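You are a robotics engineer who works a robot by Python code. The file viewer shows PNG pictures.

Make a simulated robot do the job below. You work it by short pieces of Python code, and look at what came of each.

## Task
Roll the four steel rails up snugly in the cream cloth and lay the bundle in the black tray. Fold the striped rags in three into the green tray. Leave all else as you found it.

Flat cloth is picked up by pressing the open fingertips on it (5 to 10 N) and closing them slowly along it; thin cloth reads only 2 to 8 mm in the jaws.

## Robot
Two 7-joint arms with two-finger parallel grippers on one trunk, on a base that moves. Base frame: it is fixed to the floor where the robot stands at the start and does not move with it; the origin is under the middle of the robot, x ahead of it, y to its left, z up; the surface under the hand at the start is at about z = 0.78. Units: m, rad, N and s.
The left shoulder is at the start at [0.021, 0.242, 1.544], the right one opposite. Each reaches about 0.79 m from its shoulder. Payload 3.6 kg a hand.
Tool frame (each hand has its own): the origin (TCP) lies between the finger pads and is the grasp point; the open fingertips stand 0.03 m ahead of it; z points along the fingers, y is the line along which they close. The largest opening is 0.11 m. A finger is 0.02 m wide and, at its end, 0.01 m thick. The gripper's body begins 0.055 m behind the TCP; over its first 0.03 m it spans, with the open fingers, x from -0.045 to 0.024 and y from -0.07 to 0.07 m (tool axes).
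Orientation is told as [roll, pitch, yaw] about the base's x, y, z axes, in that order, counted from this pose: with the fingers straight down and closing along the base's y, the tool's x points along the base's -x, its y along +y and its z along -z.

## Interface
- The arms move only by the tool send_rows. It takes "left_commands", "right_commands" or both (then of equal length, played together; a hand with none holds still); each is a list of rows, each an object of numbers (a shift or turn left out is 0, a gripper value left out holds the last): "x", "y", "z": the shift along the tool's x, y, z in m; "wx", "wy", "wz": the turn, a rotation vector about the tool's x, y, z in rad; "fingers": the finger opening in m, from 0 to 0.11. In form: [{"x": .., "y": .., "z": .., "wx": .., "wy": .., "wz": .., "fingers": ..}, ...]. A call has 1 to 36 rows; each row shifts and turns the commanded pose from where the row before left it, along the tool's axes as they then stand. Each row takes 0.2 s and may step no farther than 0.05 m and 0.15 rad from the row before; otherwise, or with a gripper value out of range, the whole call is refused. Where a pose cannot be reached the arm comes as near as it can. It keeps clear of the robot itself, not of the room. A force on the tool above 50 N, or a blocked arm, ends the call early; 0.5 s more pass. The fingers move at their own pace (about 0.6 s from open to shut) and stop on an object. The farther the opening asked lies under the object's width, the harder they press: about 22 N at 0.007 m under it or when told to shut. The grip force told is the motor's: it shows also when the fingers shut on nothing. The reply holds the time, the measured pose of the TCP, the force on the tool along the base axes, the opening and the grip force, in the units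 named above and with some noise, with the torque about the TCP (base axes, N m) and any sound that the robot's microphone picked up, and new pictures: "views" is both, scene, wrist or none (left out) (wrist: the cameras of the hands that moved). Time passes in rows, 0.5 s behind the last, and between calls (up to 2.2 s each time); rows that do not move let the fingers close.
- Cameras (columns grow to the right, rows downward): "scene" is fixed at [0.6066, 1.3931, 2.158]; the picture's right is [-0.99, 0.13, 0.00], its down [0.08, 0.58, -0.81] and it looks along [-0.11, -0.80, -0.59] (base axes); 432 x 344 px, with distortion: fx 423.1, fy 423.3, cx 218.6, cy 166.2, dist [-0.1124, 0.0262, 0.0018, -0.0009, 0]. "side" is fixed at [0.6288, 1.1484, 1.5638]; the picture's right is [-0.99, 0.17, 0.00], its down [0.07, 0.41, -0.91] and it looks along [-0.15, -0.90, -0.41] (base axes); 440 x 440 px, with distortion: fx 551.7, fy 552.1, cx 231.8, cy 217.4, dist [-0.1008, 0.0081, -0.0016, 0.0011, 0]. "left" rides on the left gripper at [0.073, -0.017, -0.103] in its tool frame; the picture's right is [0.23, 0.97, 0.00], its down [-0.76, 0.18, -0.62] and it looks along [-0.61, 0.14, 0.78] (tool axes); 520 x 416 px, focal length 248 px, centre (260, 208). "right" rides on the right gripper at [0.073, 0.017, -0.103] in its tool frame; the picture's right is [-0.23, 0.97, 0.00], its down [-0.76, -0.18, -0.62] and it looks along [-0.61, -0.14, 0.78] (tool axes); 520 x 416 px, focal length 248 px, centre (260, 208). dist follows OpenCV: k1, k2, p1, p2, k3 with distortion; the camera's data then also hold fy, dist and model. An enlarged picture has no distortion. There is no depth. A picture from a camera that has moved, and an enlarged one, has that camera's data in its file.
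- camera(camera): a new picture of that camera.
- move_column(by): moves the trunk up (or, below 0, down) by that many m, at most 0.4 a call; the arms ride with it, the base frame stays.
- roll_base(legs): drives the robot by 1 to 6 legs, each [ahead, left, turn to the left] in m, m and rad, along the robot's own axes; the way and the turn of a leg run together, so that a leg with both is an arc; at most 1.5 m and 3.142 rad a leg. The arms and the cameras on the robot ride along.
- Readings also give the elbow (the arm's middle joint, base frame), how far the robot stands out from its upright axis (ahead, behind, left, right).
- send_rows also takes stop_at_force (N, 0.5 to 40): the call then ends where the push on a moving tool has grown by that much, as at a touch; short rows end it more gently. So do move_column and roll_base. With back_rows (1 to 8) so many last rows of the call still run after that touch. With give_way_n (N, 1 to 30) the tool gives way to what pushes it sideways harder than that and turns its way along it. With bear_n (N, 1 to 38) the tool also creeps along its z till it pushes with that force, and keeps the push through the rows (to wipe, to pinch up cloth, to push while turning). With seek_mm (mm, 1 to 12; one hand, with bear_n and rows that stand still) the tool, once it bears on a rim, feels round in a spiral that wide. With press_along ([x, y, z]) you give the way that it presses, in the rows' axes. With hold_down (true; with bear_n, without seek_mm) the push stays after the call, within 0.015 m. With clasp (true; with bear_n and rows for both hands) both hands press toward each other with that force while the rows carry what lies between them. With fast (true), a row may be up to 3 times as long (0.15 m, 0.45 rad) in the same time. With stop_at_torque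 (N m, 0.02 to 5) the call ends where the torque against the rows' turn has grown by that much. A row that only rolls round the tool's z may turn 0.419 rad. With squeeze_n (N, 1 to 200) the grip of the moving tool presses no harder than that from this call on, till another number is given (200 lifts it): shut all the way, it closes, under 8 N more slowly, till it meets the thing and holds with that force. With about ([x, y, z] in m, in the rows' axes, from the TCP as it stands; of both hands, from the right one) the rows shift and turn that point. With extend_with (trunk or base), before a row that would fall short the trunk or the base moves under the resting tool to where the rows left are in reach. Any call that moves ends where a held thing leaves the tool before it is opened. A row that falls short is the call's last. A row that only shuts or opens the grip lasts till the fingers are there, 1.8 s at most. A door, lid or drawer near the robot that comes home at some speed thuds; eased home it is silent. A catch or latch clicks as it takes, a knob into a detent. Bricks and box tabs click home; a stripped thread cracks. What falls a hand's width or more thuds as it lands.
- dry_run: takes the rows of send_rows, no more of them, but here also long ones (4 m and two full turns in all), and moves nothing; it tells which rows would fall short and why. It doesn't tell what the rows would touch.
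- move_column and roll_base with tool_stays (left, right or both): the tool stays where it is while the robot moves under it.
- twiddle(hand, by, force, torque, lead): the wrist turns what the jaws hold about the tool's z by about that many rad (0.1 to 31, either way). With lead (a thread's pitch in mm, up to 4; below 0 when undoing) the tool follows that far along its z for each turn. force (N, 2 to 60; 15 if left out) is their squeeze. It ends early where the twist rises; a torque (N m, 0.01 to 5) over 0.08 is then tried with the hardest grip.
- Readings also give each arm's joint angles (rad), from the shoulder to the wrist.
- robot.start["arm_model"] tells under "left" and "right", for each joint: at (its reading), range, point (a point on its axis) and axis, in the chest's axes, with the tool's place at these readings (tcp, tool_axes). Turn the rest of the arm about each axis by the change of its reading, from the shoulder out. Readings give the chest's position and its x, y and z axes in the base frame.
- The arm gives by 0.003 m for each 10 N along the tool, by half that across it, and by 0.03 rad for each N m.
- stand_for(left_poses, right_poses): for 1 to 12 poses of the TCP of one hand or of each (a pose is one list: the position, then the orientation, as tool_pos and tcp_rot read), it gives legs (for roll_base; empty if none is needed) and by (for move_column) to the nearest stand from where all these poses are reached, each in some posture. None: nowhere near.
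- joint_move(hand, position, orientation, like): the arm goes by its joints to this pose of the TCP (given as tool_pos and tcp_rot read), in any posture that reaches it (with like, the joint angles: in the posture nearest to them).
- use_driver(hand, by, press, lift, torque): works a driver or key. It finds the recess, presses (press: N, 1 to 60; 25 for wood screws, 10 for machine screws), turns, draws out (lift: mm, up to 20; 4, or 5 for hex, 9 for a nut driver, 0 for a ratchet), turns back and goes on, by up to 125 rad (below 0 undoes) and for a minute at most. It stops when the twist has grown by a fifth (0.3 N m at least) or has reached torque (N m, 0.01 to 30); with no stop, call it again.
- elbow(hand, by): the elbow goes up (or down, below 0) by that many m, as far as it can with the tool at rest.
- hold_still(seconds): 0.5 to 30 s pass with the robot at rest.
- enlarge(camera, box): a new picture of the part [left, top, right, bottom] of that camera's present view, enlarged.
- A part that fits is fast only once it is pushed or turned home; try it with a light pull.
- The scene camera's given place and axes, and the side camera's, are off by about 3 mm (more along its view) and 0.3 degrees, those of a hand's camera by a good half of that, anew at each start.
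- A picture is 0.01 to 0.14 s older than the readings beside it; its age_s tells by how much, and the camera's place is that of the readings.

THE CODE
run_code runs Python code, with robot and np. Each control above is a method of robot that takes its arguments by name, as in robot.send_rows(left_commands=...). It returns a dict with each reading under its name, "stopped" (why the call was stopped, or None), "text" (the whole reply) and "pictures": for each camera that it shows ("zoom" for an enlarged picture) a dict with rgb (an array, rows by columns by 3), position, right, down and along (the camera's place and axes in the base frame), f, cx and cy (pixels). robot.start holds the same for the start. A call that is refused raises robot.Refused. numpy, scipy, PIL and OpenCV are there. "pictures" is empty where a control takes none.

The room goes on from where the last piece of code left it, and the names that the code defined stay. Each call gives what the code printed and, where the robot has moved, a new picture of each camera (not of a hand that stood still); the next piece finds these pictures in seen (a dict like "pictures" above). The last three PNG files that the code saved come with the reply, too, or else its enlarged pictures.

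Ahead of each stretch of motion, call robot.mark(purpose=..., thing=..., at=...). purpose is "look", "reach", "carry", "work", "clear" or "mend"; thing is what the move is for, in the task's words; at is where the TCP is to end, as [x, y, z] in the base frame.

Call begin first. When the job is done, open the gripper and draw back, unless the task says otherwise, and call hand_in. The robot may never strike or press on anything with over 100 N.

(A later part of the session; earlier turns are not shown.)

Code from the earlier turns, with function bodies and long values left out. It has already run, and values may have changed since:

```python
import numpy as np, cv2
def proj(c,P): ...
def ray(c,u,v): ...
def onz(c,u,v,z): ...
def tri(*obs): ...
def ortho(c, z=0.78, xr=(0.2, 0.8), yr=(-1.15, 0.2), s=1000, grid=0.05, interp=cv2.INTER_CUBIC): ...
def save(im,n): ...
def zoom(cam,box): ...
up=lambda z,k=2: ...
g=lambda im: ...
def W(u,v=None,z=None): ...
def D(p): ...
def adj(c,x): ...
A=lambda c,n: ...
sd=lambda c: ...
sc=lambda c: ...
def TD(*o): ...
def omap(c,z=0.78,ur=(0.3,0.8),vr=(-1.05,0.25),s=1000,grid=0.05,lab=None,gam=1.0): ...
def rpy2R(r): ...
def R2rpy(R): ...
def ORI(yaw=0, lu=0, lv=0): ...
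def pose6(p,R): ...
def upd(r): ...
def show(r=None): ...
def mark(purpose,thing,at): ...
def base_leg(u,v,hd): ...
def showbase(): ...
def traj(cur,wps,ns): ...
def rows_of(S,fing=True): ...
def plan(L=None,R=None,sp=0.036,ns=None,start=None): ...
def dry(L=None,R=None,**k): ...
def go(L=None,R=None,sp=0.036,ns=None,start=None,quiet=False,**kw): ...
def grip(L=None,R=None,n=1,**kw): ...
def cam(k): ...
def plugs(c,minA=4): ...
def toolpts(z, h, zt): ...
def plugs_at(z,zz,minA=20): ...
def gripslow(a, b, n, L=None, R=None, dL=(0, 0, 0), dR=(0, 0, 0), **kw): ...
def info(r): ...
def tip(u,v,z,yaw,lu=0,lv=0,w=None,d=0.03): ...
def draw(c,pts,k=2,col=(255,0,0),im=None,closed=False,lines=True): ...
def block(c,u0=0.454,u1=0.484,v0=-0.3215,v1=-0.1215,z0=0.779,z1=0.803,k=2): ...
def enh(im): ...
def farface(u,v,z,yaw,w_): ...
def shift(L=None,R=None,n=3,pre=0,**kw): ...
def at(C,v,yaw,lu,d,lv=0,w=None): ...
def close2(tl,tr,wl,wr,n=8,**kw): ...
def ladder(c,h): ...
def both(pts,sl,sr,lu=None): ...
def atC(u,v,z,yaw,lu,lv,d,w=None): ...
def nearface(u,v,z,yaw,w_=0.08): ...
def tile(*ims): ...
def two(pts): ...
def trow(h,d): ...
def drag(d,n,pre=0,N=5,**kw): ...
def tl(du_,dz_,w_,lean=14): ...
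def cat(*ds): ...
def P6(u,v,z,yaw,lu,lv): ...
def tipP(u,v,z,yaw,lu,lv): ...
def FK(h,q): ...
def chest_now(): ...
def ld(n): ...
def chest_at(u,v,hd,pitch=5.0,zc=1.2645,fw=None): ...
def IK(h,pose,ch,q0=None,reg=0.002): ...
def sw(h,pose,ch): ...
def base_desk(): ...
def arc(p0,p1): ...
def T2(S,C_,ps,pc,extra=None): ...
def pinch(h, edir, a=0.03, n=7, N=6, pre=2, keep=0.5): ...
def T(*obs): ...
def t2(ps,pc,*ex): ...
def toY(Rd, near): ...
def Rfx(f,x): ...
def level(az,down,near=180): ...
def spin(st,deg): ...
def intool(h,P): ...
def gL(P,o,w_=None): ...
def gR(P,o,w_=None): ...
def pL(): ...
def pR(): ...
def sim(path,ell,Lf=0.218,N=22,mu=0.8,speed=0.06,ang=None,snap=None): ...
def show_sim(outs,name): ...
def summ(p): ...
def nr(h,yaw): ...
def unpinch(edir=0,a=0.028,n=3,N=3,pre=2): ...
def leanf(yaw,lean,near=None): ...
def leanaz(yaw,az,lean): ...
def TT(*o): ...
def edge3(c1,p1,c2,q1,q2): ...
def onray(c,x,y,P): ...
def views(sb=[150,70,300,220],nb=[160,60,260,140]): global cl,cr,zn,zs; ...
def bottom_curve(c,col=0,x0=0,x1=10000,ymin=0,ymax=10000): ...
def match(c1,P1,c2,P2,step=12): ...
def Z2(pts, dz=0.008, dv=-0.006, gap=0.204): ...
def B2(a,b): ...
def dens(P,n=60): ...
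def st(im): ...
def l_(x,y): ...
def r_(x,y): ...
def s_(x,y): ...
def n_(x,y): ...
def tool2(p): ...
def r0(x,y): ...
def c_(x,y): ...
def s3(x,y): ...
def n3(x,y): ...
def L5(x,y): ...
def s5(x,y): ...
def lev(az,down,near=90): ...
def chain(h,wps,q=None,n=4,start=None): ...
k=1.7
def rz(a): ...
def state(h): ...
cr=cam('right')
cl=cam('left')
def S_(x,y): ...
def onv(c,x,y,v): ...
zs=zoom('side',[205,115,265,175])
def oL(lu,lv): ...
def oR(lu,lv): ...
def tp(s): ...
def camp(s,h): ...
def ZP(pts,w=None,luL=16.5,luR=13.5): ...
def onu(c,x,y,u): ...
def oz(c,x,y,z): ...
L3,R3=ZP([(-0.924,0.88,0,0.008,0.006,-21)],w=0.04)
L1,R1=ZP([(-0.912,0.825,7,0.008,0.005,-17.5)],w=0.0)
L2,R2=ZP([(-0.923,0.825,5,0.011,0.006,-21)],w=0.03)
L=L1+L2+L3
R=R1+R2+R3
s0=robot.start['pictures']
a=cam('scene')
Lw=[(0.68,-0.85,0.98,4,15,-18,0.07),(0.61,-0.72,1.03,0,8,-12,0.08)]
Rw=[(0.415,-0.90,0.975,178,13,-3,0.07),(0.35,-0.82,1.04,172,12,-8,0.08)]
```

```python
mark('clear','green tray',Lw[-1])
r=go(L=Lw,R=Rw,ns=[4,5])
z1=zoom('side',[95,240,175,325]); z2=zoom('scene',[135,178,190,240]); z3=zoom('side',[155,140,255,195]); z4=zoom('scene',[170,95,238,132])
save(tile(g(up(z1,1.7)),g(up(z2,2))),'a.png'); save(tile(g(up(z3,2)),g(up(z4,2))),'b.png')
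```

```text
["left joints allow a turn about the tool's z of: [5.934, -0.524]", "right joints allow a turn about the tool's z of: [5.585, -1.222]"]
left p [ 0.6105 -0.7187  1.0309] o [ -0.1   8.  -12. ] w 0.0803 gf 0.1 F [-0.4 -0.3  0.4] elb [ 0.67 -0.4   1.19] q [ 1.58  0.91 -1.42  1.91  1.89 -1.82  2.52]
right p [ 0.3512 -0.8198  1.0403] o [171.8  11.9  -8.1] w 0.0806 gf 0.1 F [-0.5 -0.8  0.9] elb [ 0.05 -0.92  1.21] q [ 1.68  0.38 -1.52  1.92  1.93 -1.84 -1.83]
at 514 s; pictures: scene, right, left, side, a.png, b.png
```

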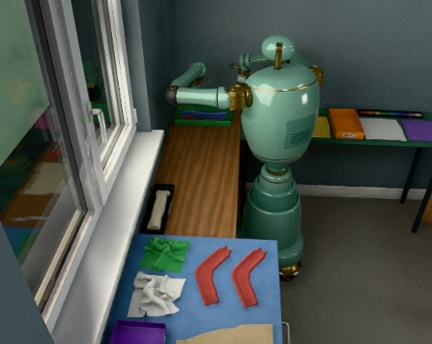

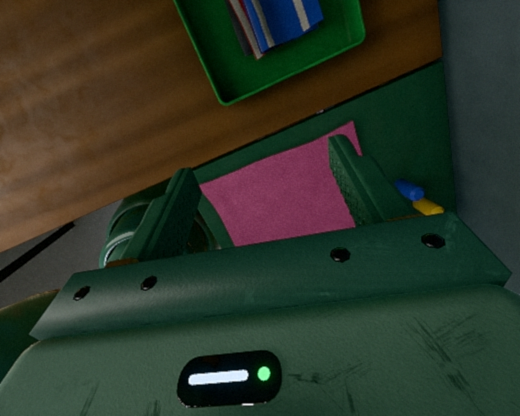

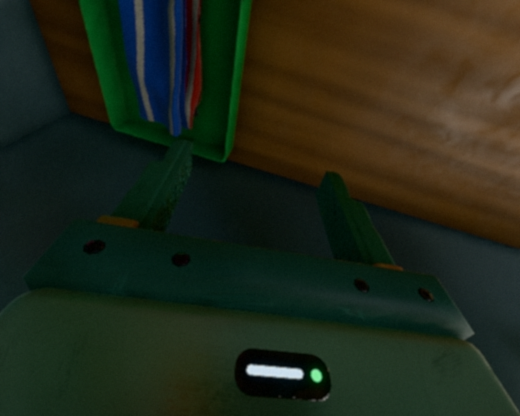

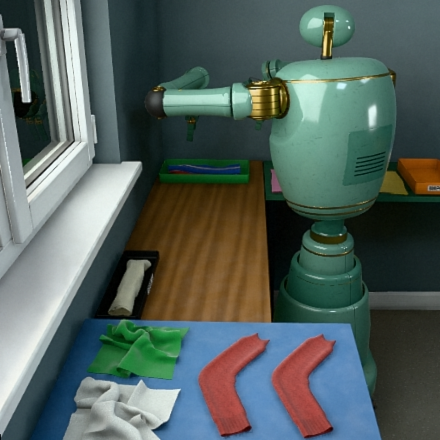

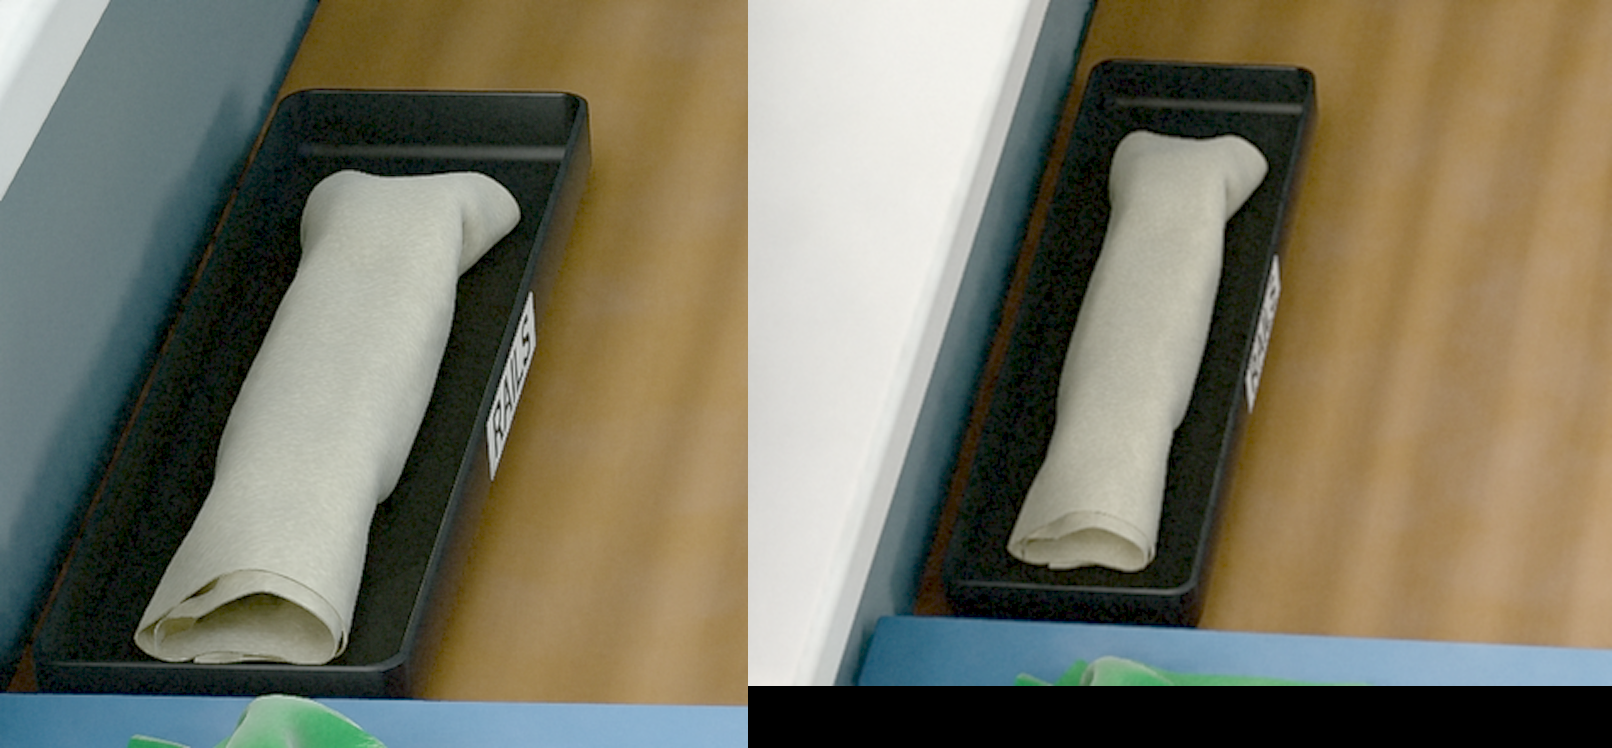

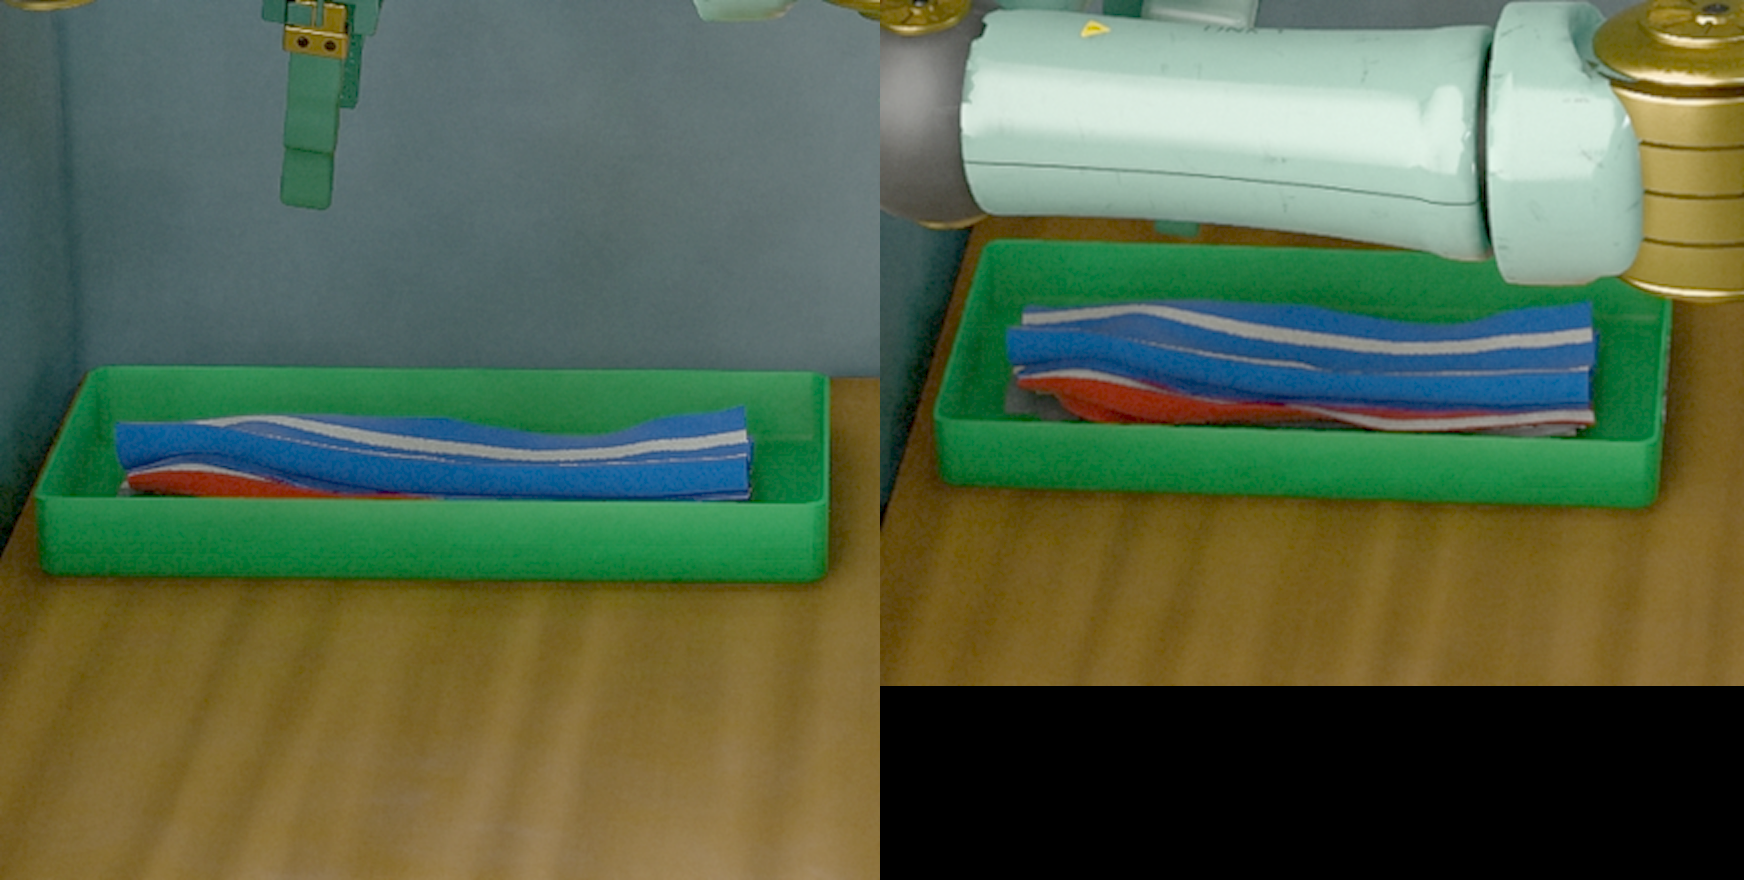

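Request:
hand_in()

```text
Handed in.
```

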